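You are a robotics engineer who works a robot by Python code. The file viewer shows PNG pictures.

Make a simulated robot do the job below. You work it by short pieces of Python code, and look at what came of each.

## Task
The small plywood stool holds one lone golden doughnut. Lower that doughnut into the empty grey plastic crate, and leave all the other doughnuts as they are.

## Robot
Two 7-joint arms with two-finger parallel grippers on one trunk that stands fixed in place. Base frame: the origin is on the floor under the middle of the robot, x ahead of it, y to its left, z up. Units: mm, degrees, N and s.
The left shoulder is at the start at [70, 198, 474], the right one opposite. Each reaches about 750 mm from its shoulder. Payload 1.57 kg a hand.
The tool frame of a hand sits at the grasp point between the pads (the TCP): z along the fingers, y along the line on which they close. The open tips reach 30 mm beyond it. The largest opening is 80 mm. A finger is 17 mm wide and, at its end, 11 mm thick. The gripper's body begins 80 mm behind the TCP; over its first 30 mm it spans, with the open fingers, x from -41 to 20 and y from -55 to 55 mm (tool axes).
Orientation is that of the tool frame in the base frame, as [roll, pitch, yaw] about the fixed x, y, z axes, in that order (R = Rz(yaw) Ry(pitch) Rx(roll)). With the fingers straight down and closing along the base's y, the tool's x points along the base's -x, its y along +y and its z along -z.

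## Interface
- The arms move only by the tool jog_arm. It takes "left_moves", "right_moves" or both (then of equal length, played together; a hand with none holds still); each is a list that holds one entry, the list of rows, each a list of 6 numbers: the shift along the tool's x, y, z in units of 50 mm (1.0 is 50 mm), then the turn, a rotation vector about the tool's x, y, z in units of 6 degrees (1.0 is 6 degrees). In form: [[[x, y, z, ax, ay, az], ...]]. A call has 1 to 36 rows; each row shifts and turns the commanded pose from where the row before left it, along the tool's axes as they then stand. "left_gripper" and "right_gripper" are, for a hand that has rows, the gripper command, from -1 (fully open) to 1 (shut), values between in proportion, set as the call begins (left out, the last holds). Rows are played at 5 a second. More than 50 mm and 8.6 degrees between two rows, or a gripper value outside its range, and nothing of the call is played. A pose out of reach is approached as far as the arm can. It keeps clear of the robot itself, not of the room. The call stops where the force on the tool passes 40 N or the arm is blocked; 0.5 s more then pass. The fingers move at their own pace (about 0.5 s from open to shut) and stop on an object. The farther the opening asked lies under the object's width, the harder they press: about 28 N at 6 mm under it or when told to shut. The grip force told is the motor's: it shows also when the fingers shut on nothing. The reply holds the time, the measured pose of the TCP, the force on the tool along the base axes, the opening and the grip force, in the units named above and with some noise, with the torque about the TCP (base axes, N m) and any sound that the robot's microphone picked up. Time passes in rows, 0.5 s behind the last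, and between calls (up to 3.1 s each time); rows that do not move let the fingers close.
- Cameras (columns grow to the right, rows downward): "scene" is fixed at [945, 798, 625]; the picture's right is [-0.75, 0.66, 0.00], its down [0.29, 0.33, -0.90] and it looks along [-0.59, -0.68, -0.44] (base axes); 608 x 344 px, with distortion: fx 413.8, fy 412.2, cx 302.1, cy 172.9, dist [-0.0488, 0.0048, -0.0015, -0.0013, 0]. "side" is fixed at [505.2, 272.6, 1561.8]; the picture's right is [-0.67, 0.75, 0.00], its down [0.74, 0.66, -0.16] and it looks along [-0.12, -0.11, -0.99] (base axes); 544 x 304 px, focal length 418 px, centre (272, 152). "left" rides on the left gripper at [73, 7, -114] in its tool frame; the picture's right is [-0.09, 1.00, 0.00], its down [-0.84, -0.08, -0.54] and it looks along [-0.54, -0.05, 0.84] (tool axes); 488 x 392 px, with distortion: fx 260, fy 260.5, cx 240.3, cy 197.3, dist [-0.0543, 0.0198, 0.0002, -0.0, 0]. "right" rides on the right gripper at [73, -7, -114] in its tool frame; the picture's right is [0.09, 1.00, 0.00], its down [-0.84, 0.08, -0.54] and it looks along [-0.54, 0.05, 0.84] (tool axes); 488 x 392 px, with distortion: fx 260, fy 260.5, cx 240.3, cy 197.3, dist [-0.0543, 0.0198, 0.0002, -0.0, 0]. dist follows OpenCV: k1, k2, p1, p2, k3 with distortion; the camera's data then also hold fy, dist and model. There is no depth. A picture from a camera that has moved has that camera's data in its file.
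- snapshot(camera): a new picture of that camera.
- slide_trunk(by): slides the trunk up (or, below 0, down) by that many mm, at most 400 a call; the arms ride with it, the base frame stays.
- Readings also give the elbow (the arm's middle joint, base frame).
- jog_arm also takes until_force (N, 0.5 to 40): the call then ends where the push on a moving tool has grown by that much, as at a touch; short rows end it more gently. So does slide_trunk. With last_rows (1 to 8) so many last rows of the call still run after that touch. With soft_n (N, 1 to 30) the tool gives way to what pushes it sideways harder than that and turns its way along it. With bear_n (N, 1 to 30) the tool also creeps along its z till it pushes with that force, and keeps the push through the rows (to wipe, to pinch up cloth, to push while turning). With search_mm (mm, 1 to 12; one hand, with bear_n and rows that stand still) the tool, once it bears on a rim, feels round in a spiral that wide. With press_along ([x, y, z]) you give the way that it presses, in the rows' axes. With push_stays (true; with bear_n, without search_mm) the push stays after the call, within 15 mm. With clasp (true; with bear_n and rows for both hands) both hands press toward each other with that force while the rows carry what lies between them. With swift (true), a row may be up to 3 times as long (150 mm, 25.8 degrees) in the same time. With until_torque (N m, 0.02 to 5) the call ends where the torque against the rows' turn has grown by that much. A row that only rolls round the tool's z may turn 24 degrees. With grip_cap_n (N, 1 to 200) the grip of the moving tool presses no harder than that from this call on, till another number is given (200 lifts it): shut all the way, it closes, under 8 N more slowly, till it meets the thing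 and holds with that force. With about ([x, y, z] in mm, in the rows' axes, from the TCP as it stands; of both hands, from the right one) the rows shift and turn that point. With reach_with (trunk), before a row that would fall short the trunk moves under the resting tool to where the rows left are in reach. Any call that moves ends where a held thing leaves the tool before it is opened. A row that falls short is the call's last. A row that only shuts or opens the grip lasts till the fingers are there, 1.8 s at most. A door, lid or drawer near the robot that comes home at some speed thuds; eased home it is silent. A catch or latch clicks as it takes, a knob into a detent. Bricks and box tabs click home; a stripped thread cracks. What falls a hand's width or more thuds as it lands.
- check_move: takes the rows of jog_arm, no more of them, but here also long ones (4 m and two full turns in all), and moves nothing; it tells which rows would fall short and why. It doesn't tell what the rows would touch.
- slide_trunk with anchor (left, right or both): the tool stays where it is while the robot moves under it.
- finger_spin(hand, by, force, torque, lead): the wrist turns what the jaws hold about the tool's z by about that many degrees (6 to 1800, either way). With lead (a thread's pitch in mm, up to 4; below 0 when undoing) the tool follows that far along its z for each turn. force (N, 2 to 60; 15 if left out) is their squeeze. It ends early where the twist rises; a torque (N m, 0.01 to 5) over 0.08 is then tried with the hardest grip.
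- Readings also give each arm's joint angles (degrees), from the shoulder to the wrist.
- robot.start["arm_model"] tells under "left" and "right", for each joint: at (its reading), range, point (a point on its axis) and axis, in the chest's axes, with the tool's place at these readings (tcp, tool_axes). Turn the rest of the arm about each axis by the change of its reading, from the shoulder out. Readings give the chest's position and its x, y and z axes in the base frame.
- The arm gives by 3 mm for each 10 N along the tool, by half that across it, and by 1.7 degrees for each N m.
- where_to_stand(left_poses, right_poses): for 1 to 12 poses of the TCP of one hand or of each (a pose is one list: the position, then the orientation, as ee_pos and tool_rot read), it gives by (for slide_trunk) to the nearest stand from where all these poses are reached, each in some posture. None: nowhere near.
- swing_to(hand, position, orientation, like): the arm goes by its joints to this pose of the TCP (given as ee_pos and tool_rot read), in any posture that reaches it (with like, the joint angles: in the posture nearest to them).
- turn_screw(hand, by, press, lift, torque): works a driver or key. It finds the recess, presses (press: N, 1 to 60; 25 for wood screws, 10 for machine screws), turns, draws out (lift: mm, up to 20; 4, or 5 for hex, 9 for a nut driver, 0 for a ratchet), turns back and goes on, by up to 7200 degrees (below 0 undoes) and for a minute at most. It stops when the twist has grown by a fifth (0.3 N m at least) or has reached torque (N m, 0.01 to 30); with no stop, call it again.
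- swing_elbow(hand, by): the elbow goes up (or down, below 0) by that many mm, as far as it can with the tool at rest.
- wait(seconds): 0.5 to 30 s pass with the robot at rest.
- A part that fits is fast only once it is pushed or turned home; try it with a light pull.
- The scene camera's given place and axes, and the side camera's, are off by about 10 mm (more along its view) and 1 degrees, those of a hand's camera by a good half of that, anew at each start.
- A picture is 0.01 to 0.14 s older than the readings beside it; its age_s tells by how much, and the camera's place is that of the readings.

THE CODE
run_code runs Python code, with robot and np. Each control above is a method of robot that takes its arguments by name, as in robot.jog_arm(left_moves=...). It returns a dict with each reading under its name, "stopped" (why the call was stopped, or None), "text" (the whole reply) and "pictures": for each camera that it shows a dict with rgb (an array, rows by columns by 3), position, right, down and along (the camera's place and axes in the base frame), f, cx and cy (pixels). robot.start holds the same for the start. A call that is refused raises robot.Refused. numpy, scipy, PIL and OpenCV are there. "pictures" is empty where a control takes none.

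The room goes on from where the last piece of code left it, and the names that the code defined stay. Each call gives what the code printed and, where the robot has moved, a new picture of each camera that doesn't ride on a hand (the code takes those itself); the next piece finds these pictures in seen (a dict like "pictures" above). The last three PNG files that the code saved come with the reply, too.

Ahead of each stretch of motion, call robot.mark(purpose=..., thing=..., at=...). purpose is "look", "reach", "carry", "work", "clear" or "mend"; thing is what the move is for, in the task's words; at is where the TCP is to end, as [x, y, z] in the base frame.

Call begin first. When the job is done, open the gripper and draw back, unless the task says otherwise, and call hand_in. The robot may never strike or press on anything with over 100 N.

Request:
begin()

```text
The code runs in /workdir/runs/start0.
time: 0.0
left_ee_pos: [446.8, 261.5, 376.7]
left_tool_rot: [-179.9, -0.1, 180.0]
left_ft_force: [0.1, 0.8, 0.1]
left_moment: [-0.01, -0.06, 0.02]
left_finger_gap: 79.7
left_finger_force: 0.0
left_joint angles: [-30.8, 128.3, 40.8, 108.8, 121.6, -82.9, 39.9]
left_elbow: [175.1, 383.3, 607.4]
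right_ee_pos: [440.5, -90.9, 383.0]
right_tool_rot: [-179.9, -0.1, 180.0]
right_ft_force: [0.0, 0.6, -0.6]
right_moment: [0.03, 0.04, -0.02]
right_finger_gap: 79.8
right_finger_force: 0.0
right_joint angles: [99.8, 35.3, -80.9, 83.8, -83.4, 105.4, -130.0]
right_elbow: [285.8, -317.9, 515.7]
trunk travel left (down, up): [-48.0, 892.0]
chest position: [0.3, -0.3, 474.4]
chest axes: [[1.0, 0.0, -0.0027], [0.0, 1.0, -0.0004], [0.0027, 0.0004, 1.0]]
at 0 s; pictures: scene, side
```

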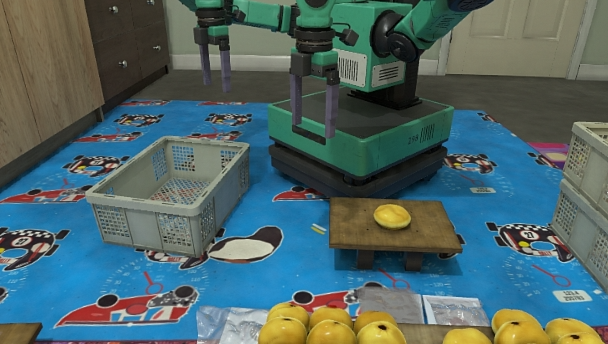

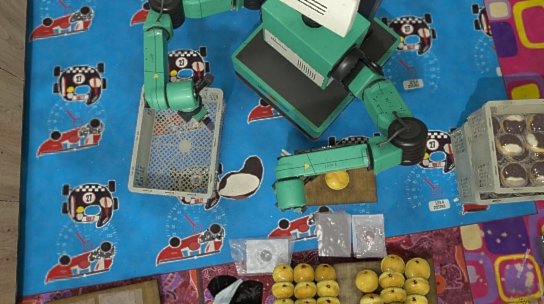

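```python
from PIL import Image
import cv2
print(robot.start.keys())
P={}
for c in ['scene','side','left','right']:
    r=robot.snapshot(camera=c)
    p=r['pictures'][c]; P[c]=p
    print(c,{k:v for k,v in p.items() if k!='rgb'})
def save(p,name,s=3,box=None):
    im=Image.fromarray(np.asarray(p['rgb']).astype(np.uint8))
    if box: im=im.crop(box)
    im.resize((im.width*s,im.height*s),Image.BICUBIC).save(name)
save(P['scene'],'a.png');save(P['side'],'b.png');save(P['left'],'c.png',2)
print(robot.start['arm_model'])
```

```text
dict_keys(['stopped', 'text', 'time', 'left_ee_pos', 'left_tool_rot', 'left_ft_force', 'left_moment', 'left_finger_gap', 'left_finger_force', 'left_joint angles', 'left_elbow', 'right_ee_pos', 'right_tool_rot', 'right_ft_force', 'right_moment', 'right_finger_gap', 'right_finger_force', 'right_joint angles', 'right_elbow', 'trunk travel left (down, up)', 'chest position', 'chest axes', 'pictures', 'arm_model'])
scene {'position': array([945., 798., 625.]), 'right': array([-0.7516,  0.6596,  0.    ]), 'down': array([ 0.2893,  0.3297, -0.8987]), 'along': array([-0.5927, -0.6755, -0.4386]), 'f': 413.8, 'cx': 302.1, 'cy': 172.9, 'fy': 412.2, 'dist': array([-0.0488,  0.0048, -0.0015, -0.0013,  0.    ]), 'model': 'radial', 'age_s': 0.03}
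side {'position': array([ 505.2,  272.6, 1561.8]), 'right': array([-0.666,  0.746,  0.   ]), 'down': array([ 0.7362,  0.6572, -0.1617]), 'along': array([-0.1206, -0.1077, -0.9868]), 'f': 417.6, 'cx': 272.0, 'cy': 152.0, 'age_s': 0.03}
left {'position': array([374.2, 269.1, 491.8]), 'right': array([9.240e-02, 9.958e-01, 5.000e-04]), 'down': array([ 0.8368, -0.0779,  0.542 ]), 'along': array([ 0.5397, -0.0496, -0.8404]), 'f': 260.0, 'cx': 240.3, 'cy': 197.3, 'fy': 260.5, 'dist': array([-0.0543,  0.0198,  0.0002, -0.    ,  0.    ]), 'model': 'radial', 'age_s': 0.018}
right {'position': array([368.9, -97.2, 498.2]), 'right': array([-9.120e-02,  9.959e-01, -3.000e-04]), 'down': array([0.8386, 0.077 , 0.5393]), 'along': array([ 0.5371,  0.0489, -0.8421]), 'f': 260.0, 'cx': 240.3, 'cy': 197.3, 'fy': 260.5, 'dist': array([-0.0543,  0.0198,  0.0002, -0.    ,  0.    ]), 'model': 'radial', 'age_s': 0.022}
{'left': {'at': [-30.78, 128.33, 40.76, 108.83, 121.6, -82.9, 39.91], 'range': [[-66.0, 170.0], [-23.0, 147.0], [-147.0, 147.0], [2.0, 144.0], [-164.0, 164.0], [-115.0, 115.0], [-172.0, 172.0]], 'point': [[68.7, 133.3, 0.5], [68.7, 198.1, 0.6], [92.4, 256.9, 40.6], [173.0, 382.8, 135.5], [259.0, 341.8, 139.1], [443.6, 262.4, 115.9], [443.8, 262.4, 60.9]], 'axis': [[0.0, -1.0, -0.0004], [0.8606, 0.0002, -0.5094], [-0.3159, -0.7842, -0.534], [0.2591, 0.4701, -0.8437], [-0.7619, 0.6364, 0.1206], [-0.6414, -0.7672, -0.0034], [-0.0046, -0.0006, 1.0]], 'slides': [False, False, False, False, False, False, False], 'tcp': [444.5, 262.5, -94.1], 'tool_axes': [[-1.0, -0.0002, -0.0046], [-0.0002, 1.0, 0.0006], [0.0046, 0.0006, -1.0]]}, 'right': {'at': [99.81, 35.33, -80.94, 83.83, -83.44, 105.38, -129.96], 'range': [[-66.0, 170.0], [-23.0, 147.0], [-147.0, 147.0], [2.0, 144.0], [-164.0, 164.0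], [-115.0, 115.0], [-172.0, 172.0]], 'point': [[68.7, -133.7, 0.4], [68.7, -198.6, 0.4], [128.9, -241.9, 11.0], [284.4, -320.7, 42.7], [361.4, -271.6, 70.3], [437.3, -91.5, 122.1], [437.5, -91.5, 67.1]], 'axis': [[0.0, -1.0, -0.0004], [0.1731, 0.0004, -0.9849], [0.8036, -0.5783, 0.141], [-0.2606, -0.1288, 0.9568], [0.6184, 0.7388, 0.2679], [-0.7663, 0.6424, -0.0027], [0.0038, 0.0003, -1.0]], 'slides': [False, False, False, False, False, False, False], 'tcp': [438.1, -91.4, -87.9], 'tool_axes': [[-1.0, 0.0002, -0.0038], [0.0002, 1.0, 0.0003], [0.0038, 0.0003, -1.0]]}}
at 0 s; pictures: a.png, b.png, c.png
```

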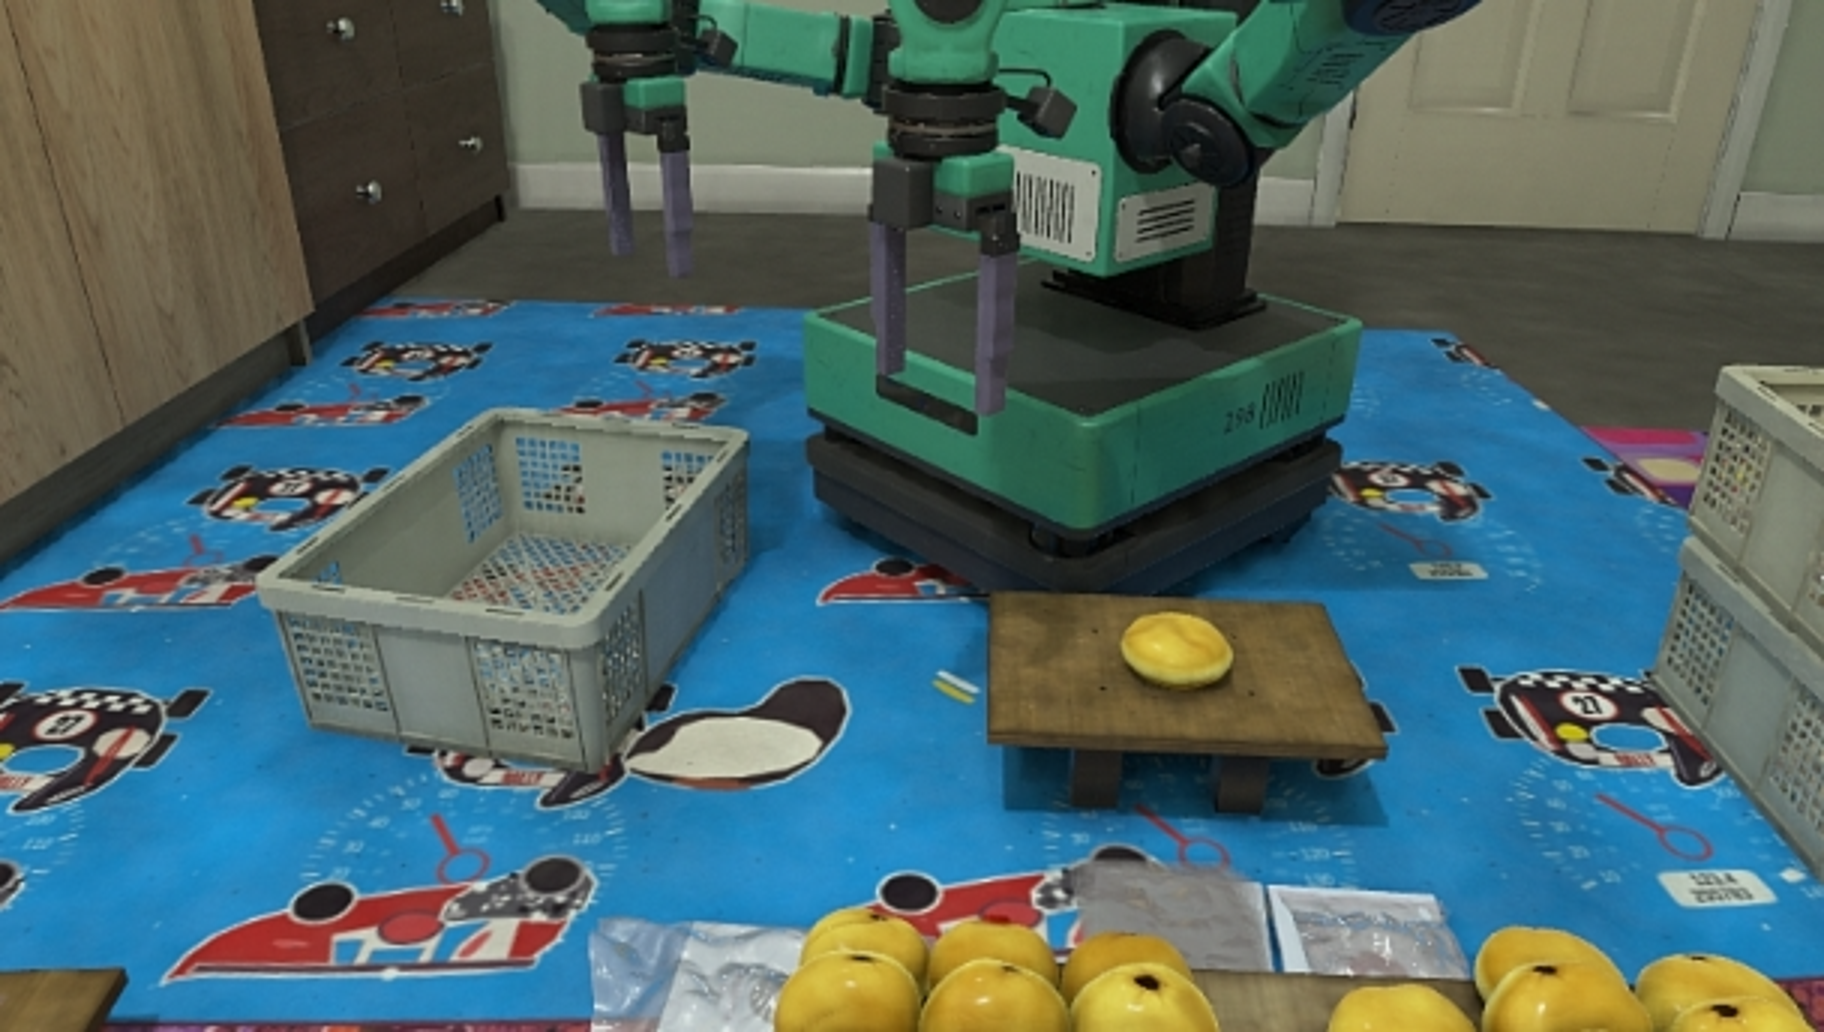

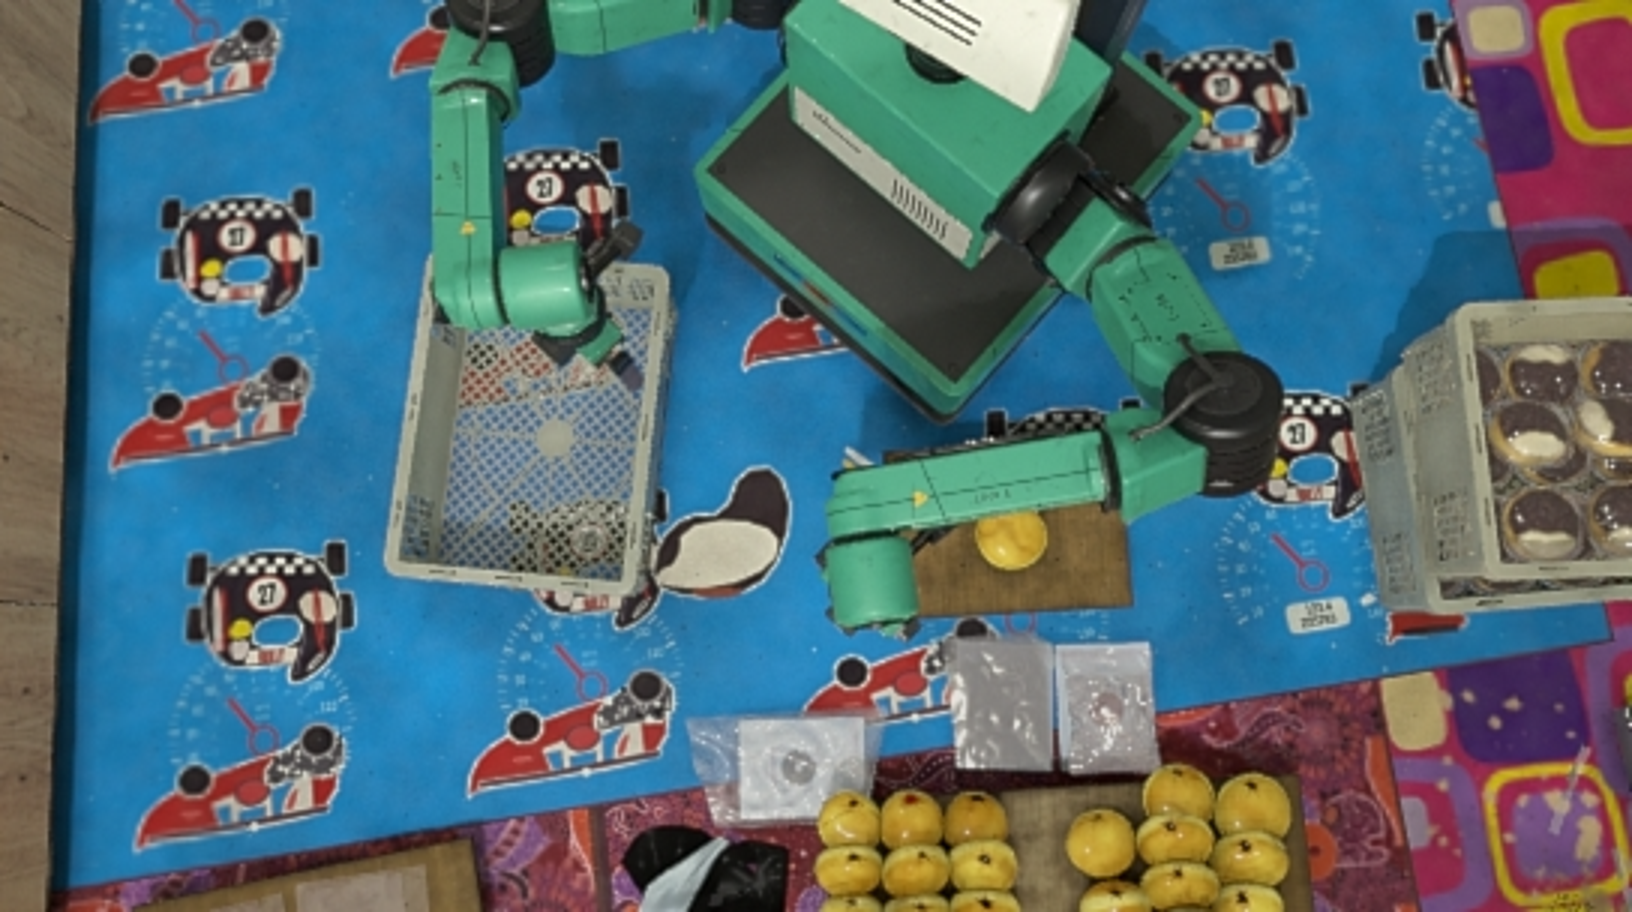

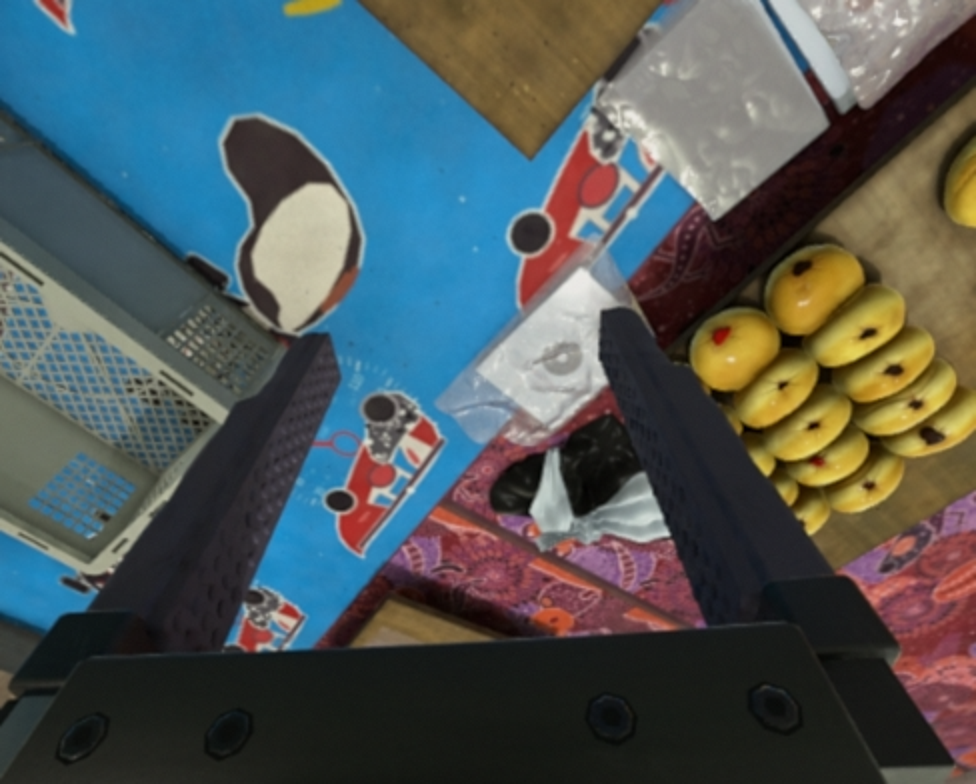

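```python
def ray(p,u,v):
    K=np.array([[p['f'],0,p['cx']],[0,p.get('fy',p['f']),p['cy']],[0,0,1.]])
    d=np.array(p.get('dist',np.zeros(5)),float)
    x,y=cv2.undistortPoints(np.array([[[u,v]]],float),K,d)[0,0]
    r=x*np.array(p['right'])+y*np.array(p['down'])+np.array(p['along'])
    return np.array(p['position'],float),r/np.linalg.norm(r)
def onz(p,u,v,z):
    o,r=ray(p,u,v); return o+r*(z-o[2])/r[2]
def tri(*obs):
    A=np.zeros((3,3));b=np.zeros(3);R=[]
    for p,u,v in obs:
        o,r=ray(p,u,v);M=np.eye(3)-np.outer(r,r);A+=M;b+=M@o;R.append((M,o))
    X=np.linalg.solve(A,b)
    return X.round(1),[round(np.linalg.norm(M@(X-o)),1) for M,o in R]
def proj(p,X):
    K=np.array([[p['f'],0,p['cx']],[0,p.get('fy',p['f']),p['cy']],[0,0,1.]])
    d=np.array(p.get('dist',np.zeros(5)),float)
    R=np.array([p['right'],p['down'],p['along']],float)
    Y=(np.atleast_2d(X)-p['position'])@R.T
    return cv2.projectPoints(Y,np.zeros(3),np.zeros(3),K,d)[0][:,0]
def S(u,v,s=3): return ((u+.5)/s-.5,(v+.5)/s-.5)
sc,sd,lc,rc=P['scene'],P['side'],P['left'],P['right']
print('donut',tri((sc,*S(1176,650)),(sd,*S(1011,536))))
print('stool FR',tri((sc,*S(1387,745)),(sd,*S(1132,604))))
print('stool FL',tri((sc,*S(988,731)),(lc,*S(531,158,2))))
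print('stool BL',tri((sc,*S(991,593)),(sd,*S(885,452))))
print('crate FL',tri((sc,*S(260,580)),(sd,*S(387,571))))
print('crate FR',tri((sc,*S(598,627)),(sd,*S(637,592))))
print('crate BR',tri((sc,*S(747,430)),(sd,*S(667,268))))
print('crate BL',tri((sc,*S(492,408)),(sd,*S(432,258))))
print('tips', proj(sc,np.array([[446.8,261.5-45,346.7],[446.8,261.5+45,346.7],[440.5,-90.9-45,353],[440.5,-90.9+45,353]]))*3+1)
print('tips', proj(lc,np.array([[446.8,261.5-40,346.7],[446.8,261.5+40,346.7]]))*2+.5)
save(rc,'c.png',2)
save(sc,'a.png',8,(320,180,480,280))
save(sd,'b.png',10,(290,140,390,220))
```

```text
donut (array([255.5, 336.5, 123.5]), [np.float64(9.3), np.float64(9.3)])
stool FR (array([216.7, 494. , 101.4]), [np.float64(7.7), np.float64(7.7)])
stool FL (array([431.3, 298.1, 110.9]), [np.float64(0.1), np.float64(0.1)])
stool BL (array([277.9, 162.1, 108.1]), [np.float64(11.1), np.float64(11.1)])
crate FL (array([ 761.1, -156.4,  162.4]), [np.float64(11.8), np.float64(11.8)])
crate FR (array([590.7,  65.4, 153.9]), [np.float64(10.5), np.float64(10.5)])
crate BR (array([ 295. , -165.6,  162.4]), [np.float64(13.0), np.float64(13.0)])
crate BL (array([ 468.8, -372.8,  169.8]), [np.float64(12.6), np.float64(12.6)])
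tips [[893.32480357 388.83106773]
 [990.49859334 427.19654576]
 [627.84219296 273.49880745]
 [684.79106987 295.18250276]]
tips [[351.92282783 350.07200808]
 [607.39204835 328.69598778]]
at 0 s; pictures: c.png, a.png, b.png
```

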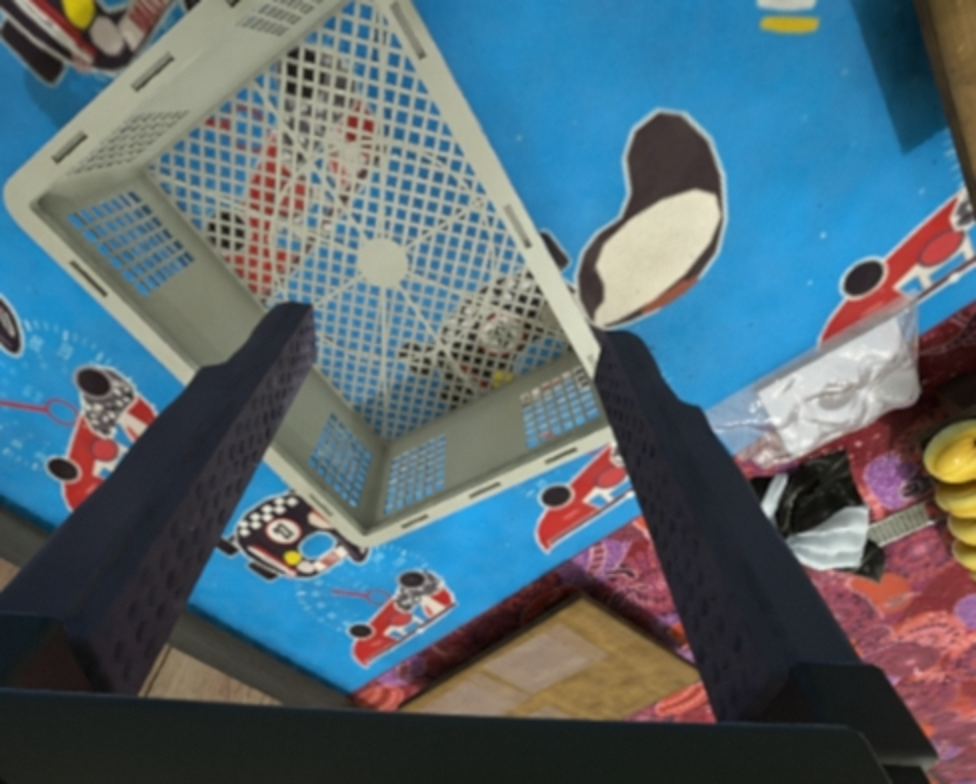

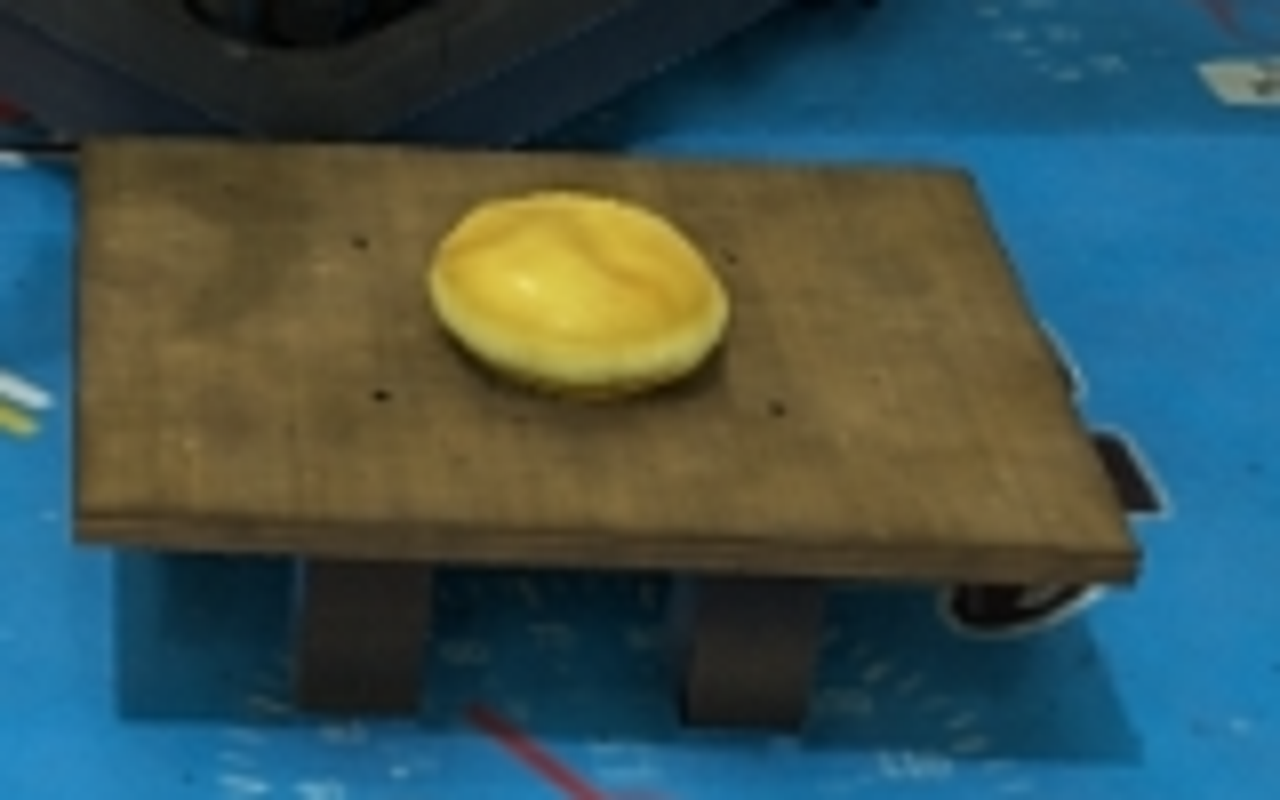

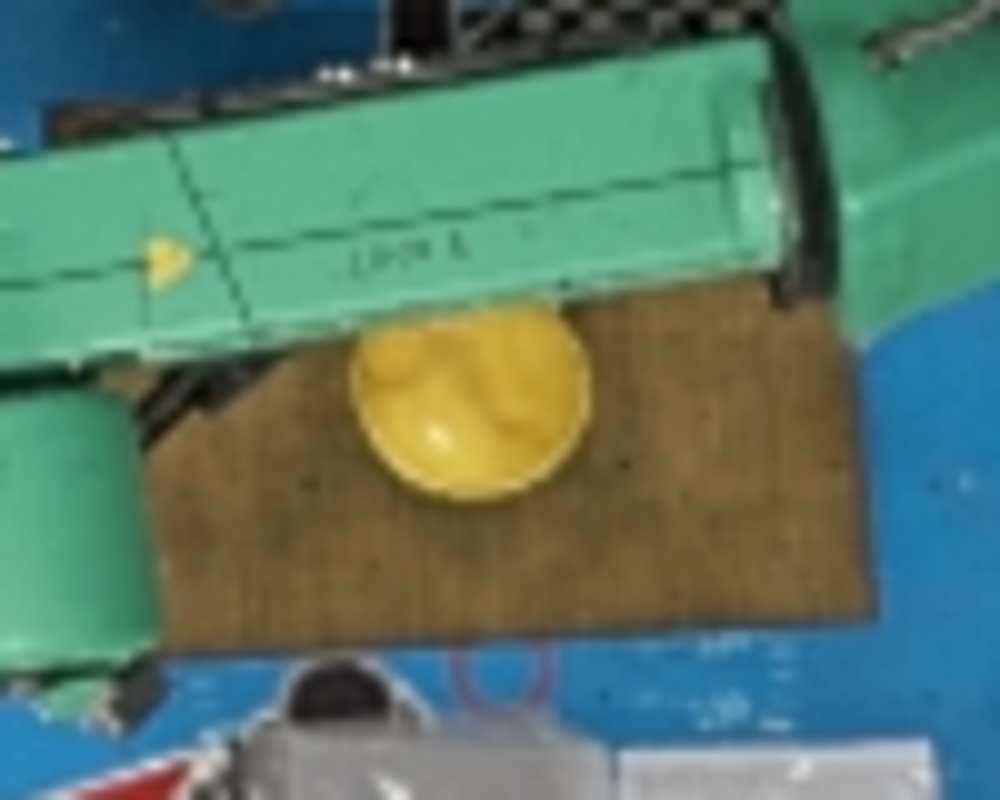

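```python
def avg(c,n=8):
    ims=[]
    for i in range(n):
        r=robot.snapshot(camera=c);p=r['pictures'][c];ims.append(np.asarray(p['rgb'],float))
    p=dict(p);p['rgb']=np.mean(ims,0);p['t']=r.get('time')
    return p
sc,sd,lc,rc=[avg(c) for c in ['scene','side','left','right']]
print(rc['t'])
# floor-plane warps
xs=np.arange(100,900,1.);ys=np.arange(-450,650,1.)
def warp(p,z=0):
    X,Y=np.meshgrid(xs,ys,indexing='ij')
    pts=np.stack([X.ravel(),Y.ravel(),np.full(X.size,z)],1)
    uv=proj(p,pts).reshape(X.shape+(2,)).astype(np.float32)
    return cv2.remap(p['rgb'].astype(np.float32),uv[...,0],uv[...,1],cv2.INTER_CUBIC).clip(0,255).astype(np.uint8)
W=[warp(p) for p in (sc,sd,lc,rc)]
Image.fromarray(np.vstack([np.hstack(W[:2]),np.hstack(W[2:])])).save('c.png')
save(sc,'a.png',20,(367,196,417,236))
save(sd,'b.png',24,(317,162,357,196))
```

```text
None
at 0 s; pictures: a.png, b.png
```

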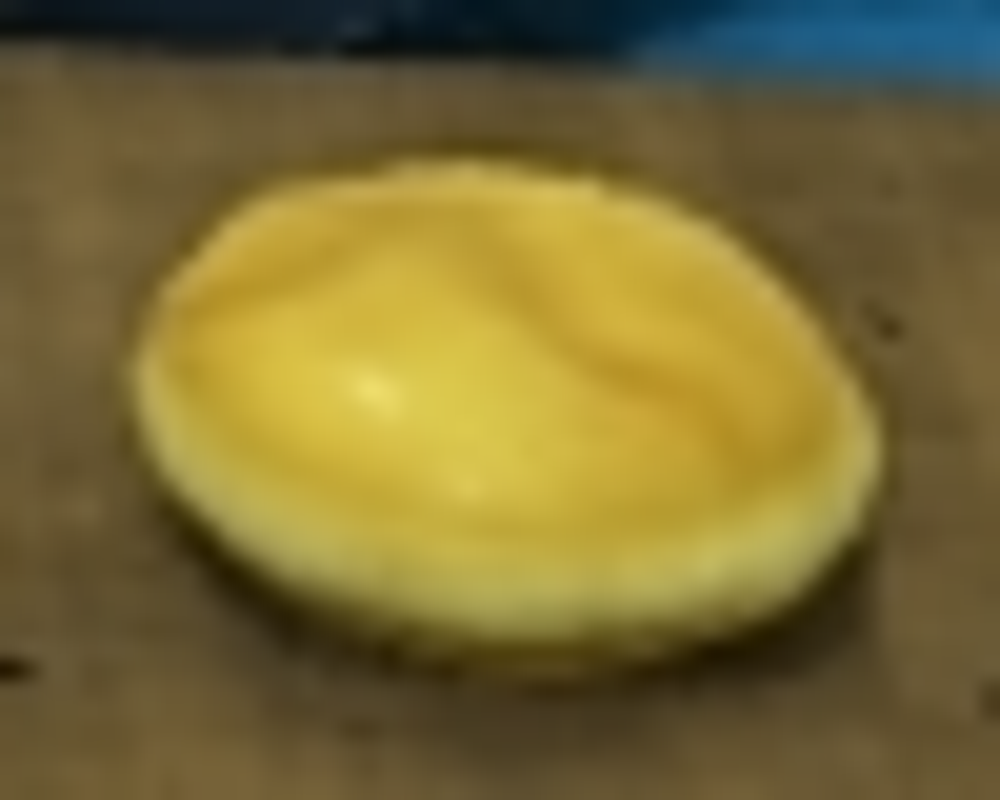

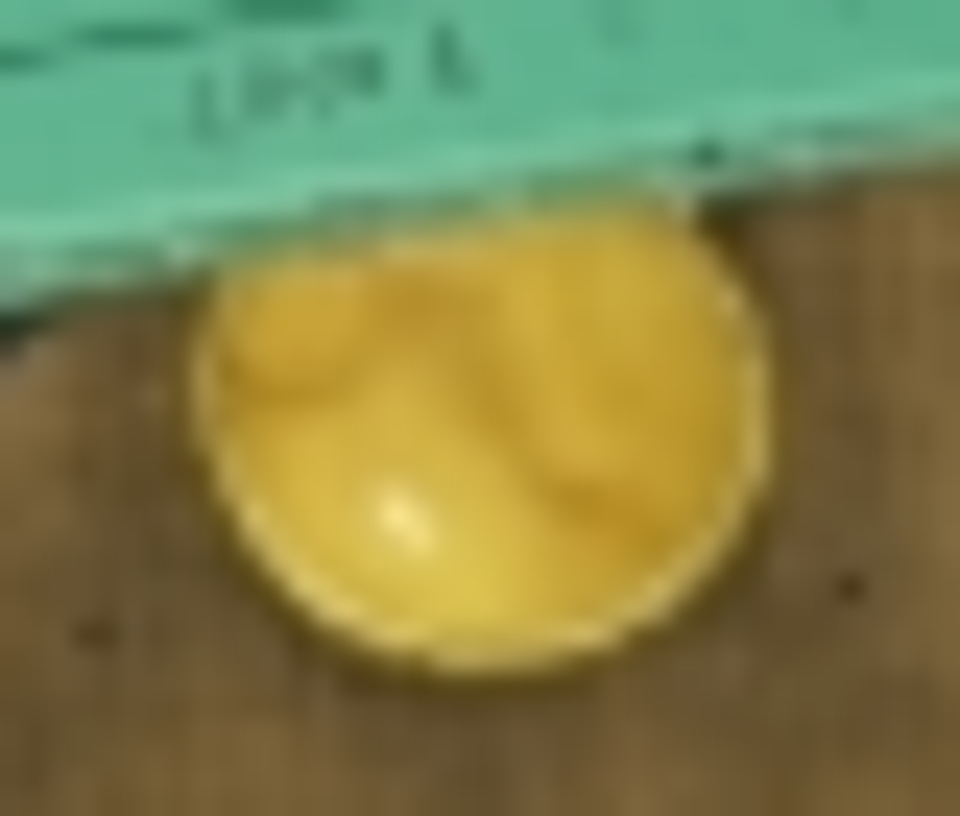

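View /workdir/runs/start0/c.png

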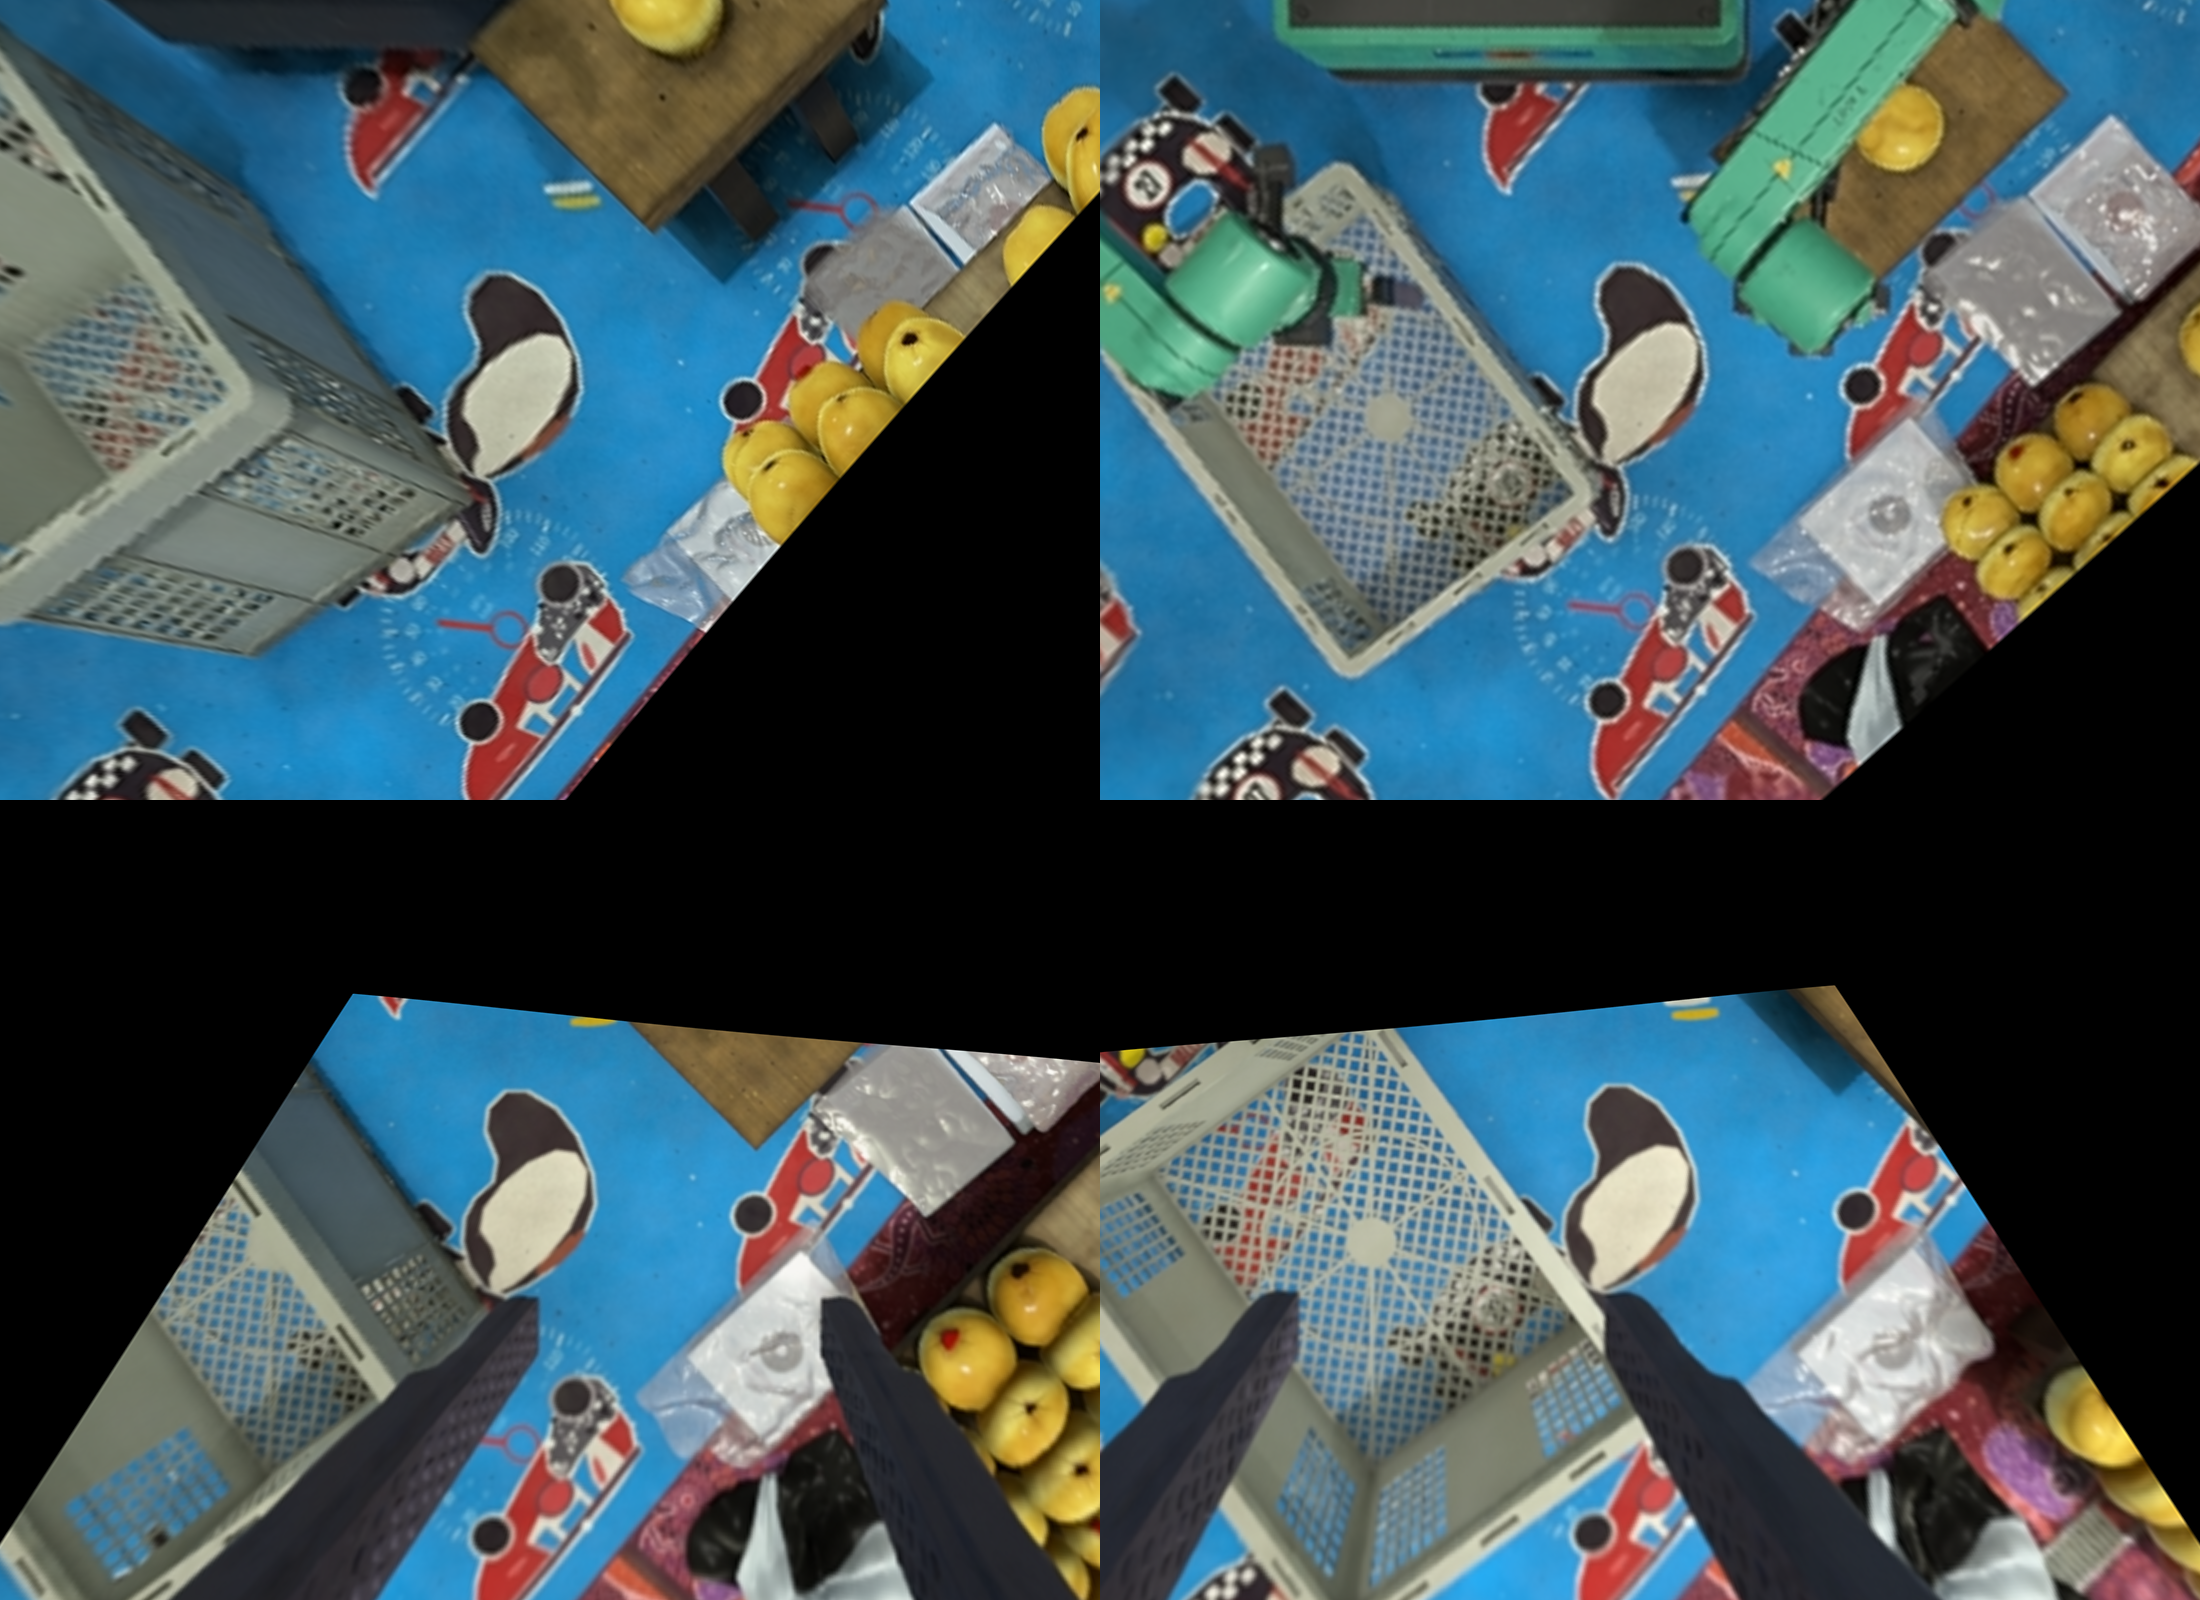

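```python
from scipy.spatial.transform import Rotation as Rot
from PIL import ImageDraw
def Rm(rpy): return Rot.from_euler('xyz',rpy,degrees=True).as_matrix()
st=robot.start
def overlay(p,name,s,box,pts=None,gam=1.0,uv=None):
    a=(255*(np.asarray(p['rgb'],float)/255)**gam).clip(0,255).astype(np.uint8)
    im=Image.fromarray(a).crop(box);im=im.resize((im.width*s,im.height*s),Image.BICUBIC)
    d=ImageDraw.Draw(im)
    L=[]
    if pts is not None: L+=list(proj(p,np.array(pts,float)))
    if uv is not None: L+=list(uv)
    for u,v in L:
        x=(u+.5-box[0])*s;y=(v+.5-box[1])*s
        d.ellipse([x-2,y-2,x+2,y+2],fill=(255,0,0))
    if name: im.save(name)
    return im
def fingerpts(pos,rpy,gap):
    R=Rm(rpy);L=[]
    for sy in(-1,1):
        for x in(-8.5,8.5):
            for y in(gap/2,gap/2+11):
                L.append(pos+R@np.array([x,sy*y,30]))
            for z in np.arange(-70,30,10): L.append(pos+R@np.array([x,sy*gap/2,z]))
    return np.array(L)
fl=fingerpts(np.array(st['left_ee_pos']),st['left_tool_rot'],79.8)
fr=fingerpts(np.array(st['right_ee_pos']),st['right_tool_rot'],79.8)
overlay(lc,'a.png',5,(60,130,400,340),fl,.6)
overlay(rc,'b.png',5,(40,130,400,370),fr,.6)
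overlay(sc,'c.png',9,(180,0,370,150),np.vstack([fl,fr]),.8)
```

```text
at 0 s; pictures: a.png, b.png, c.png
```

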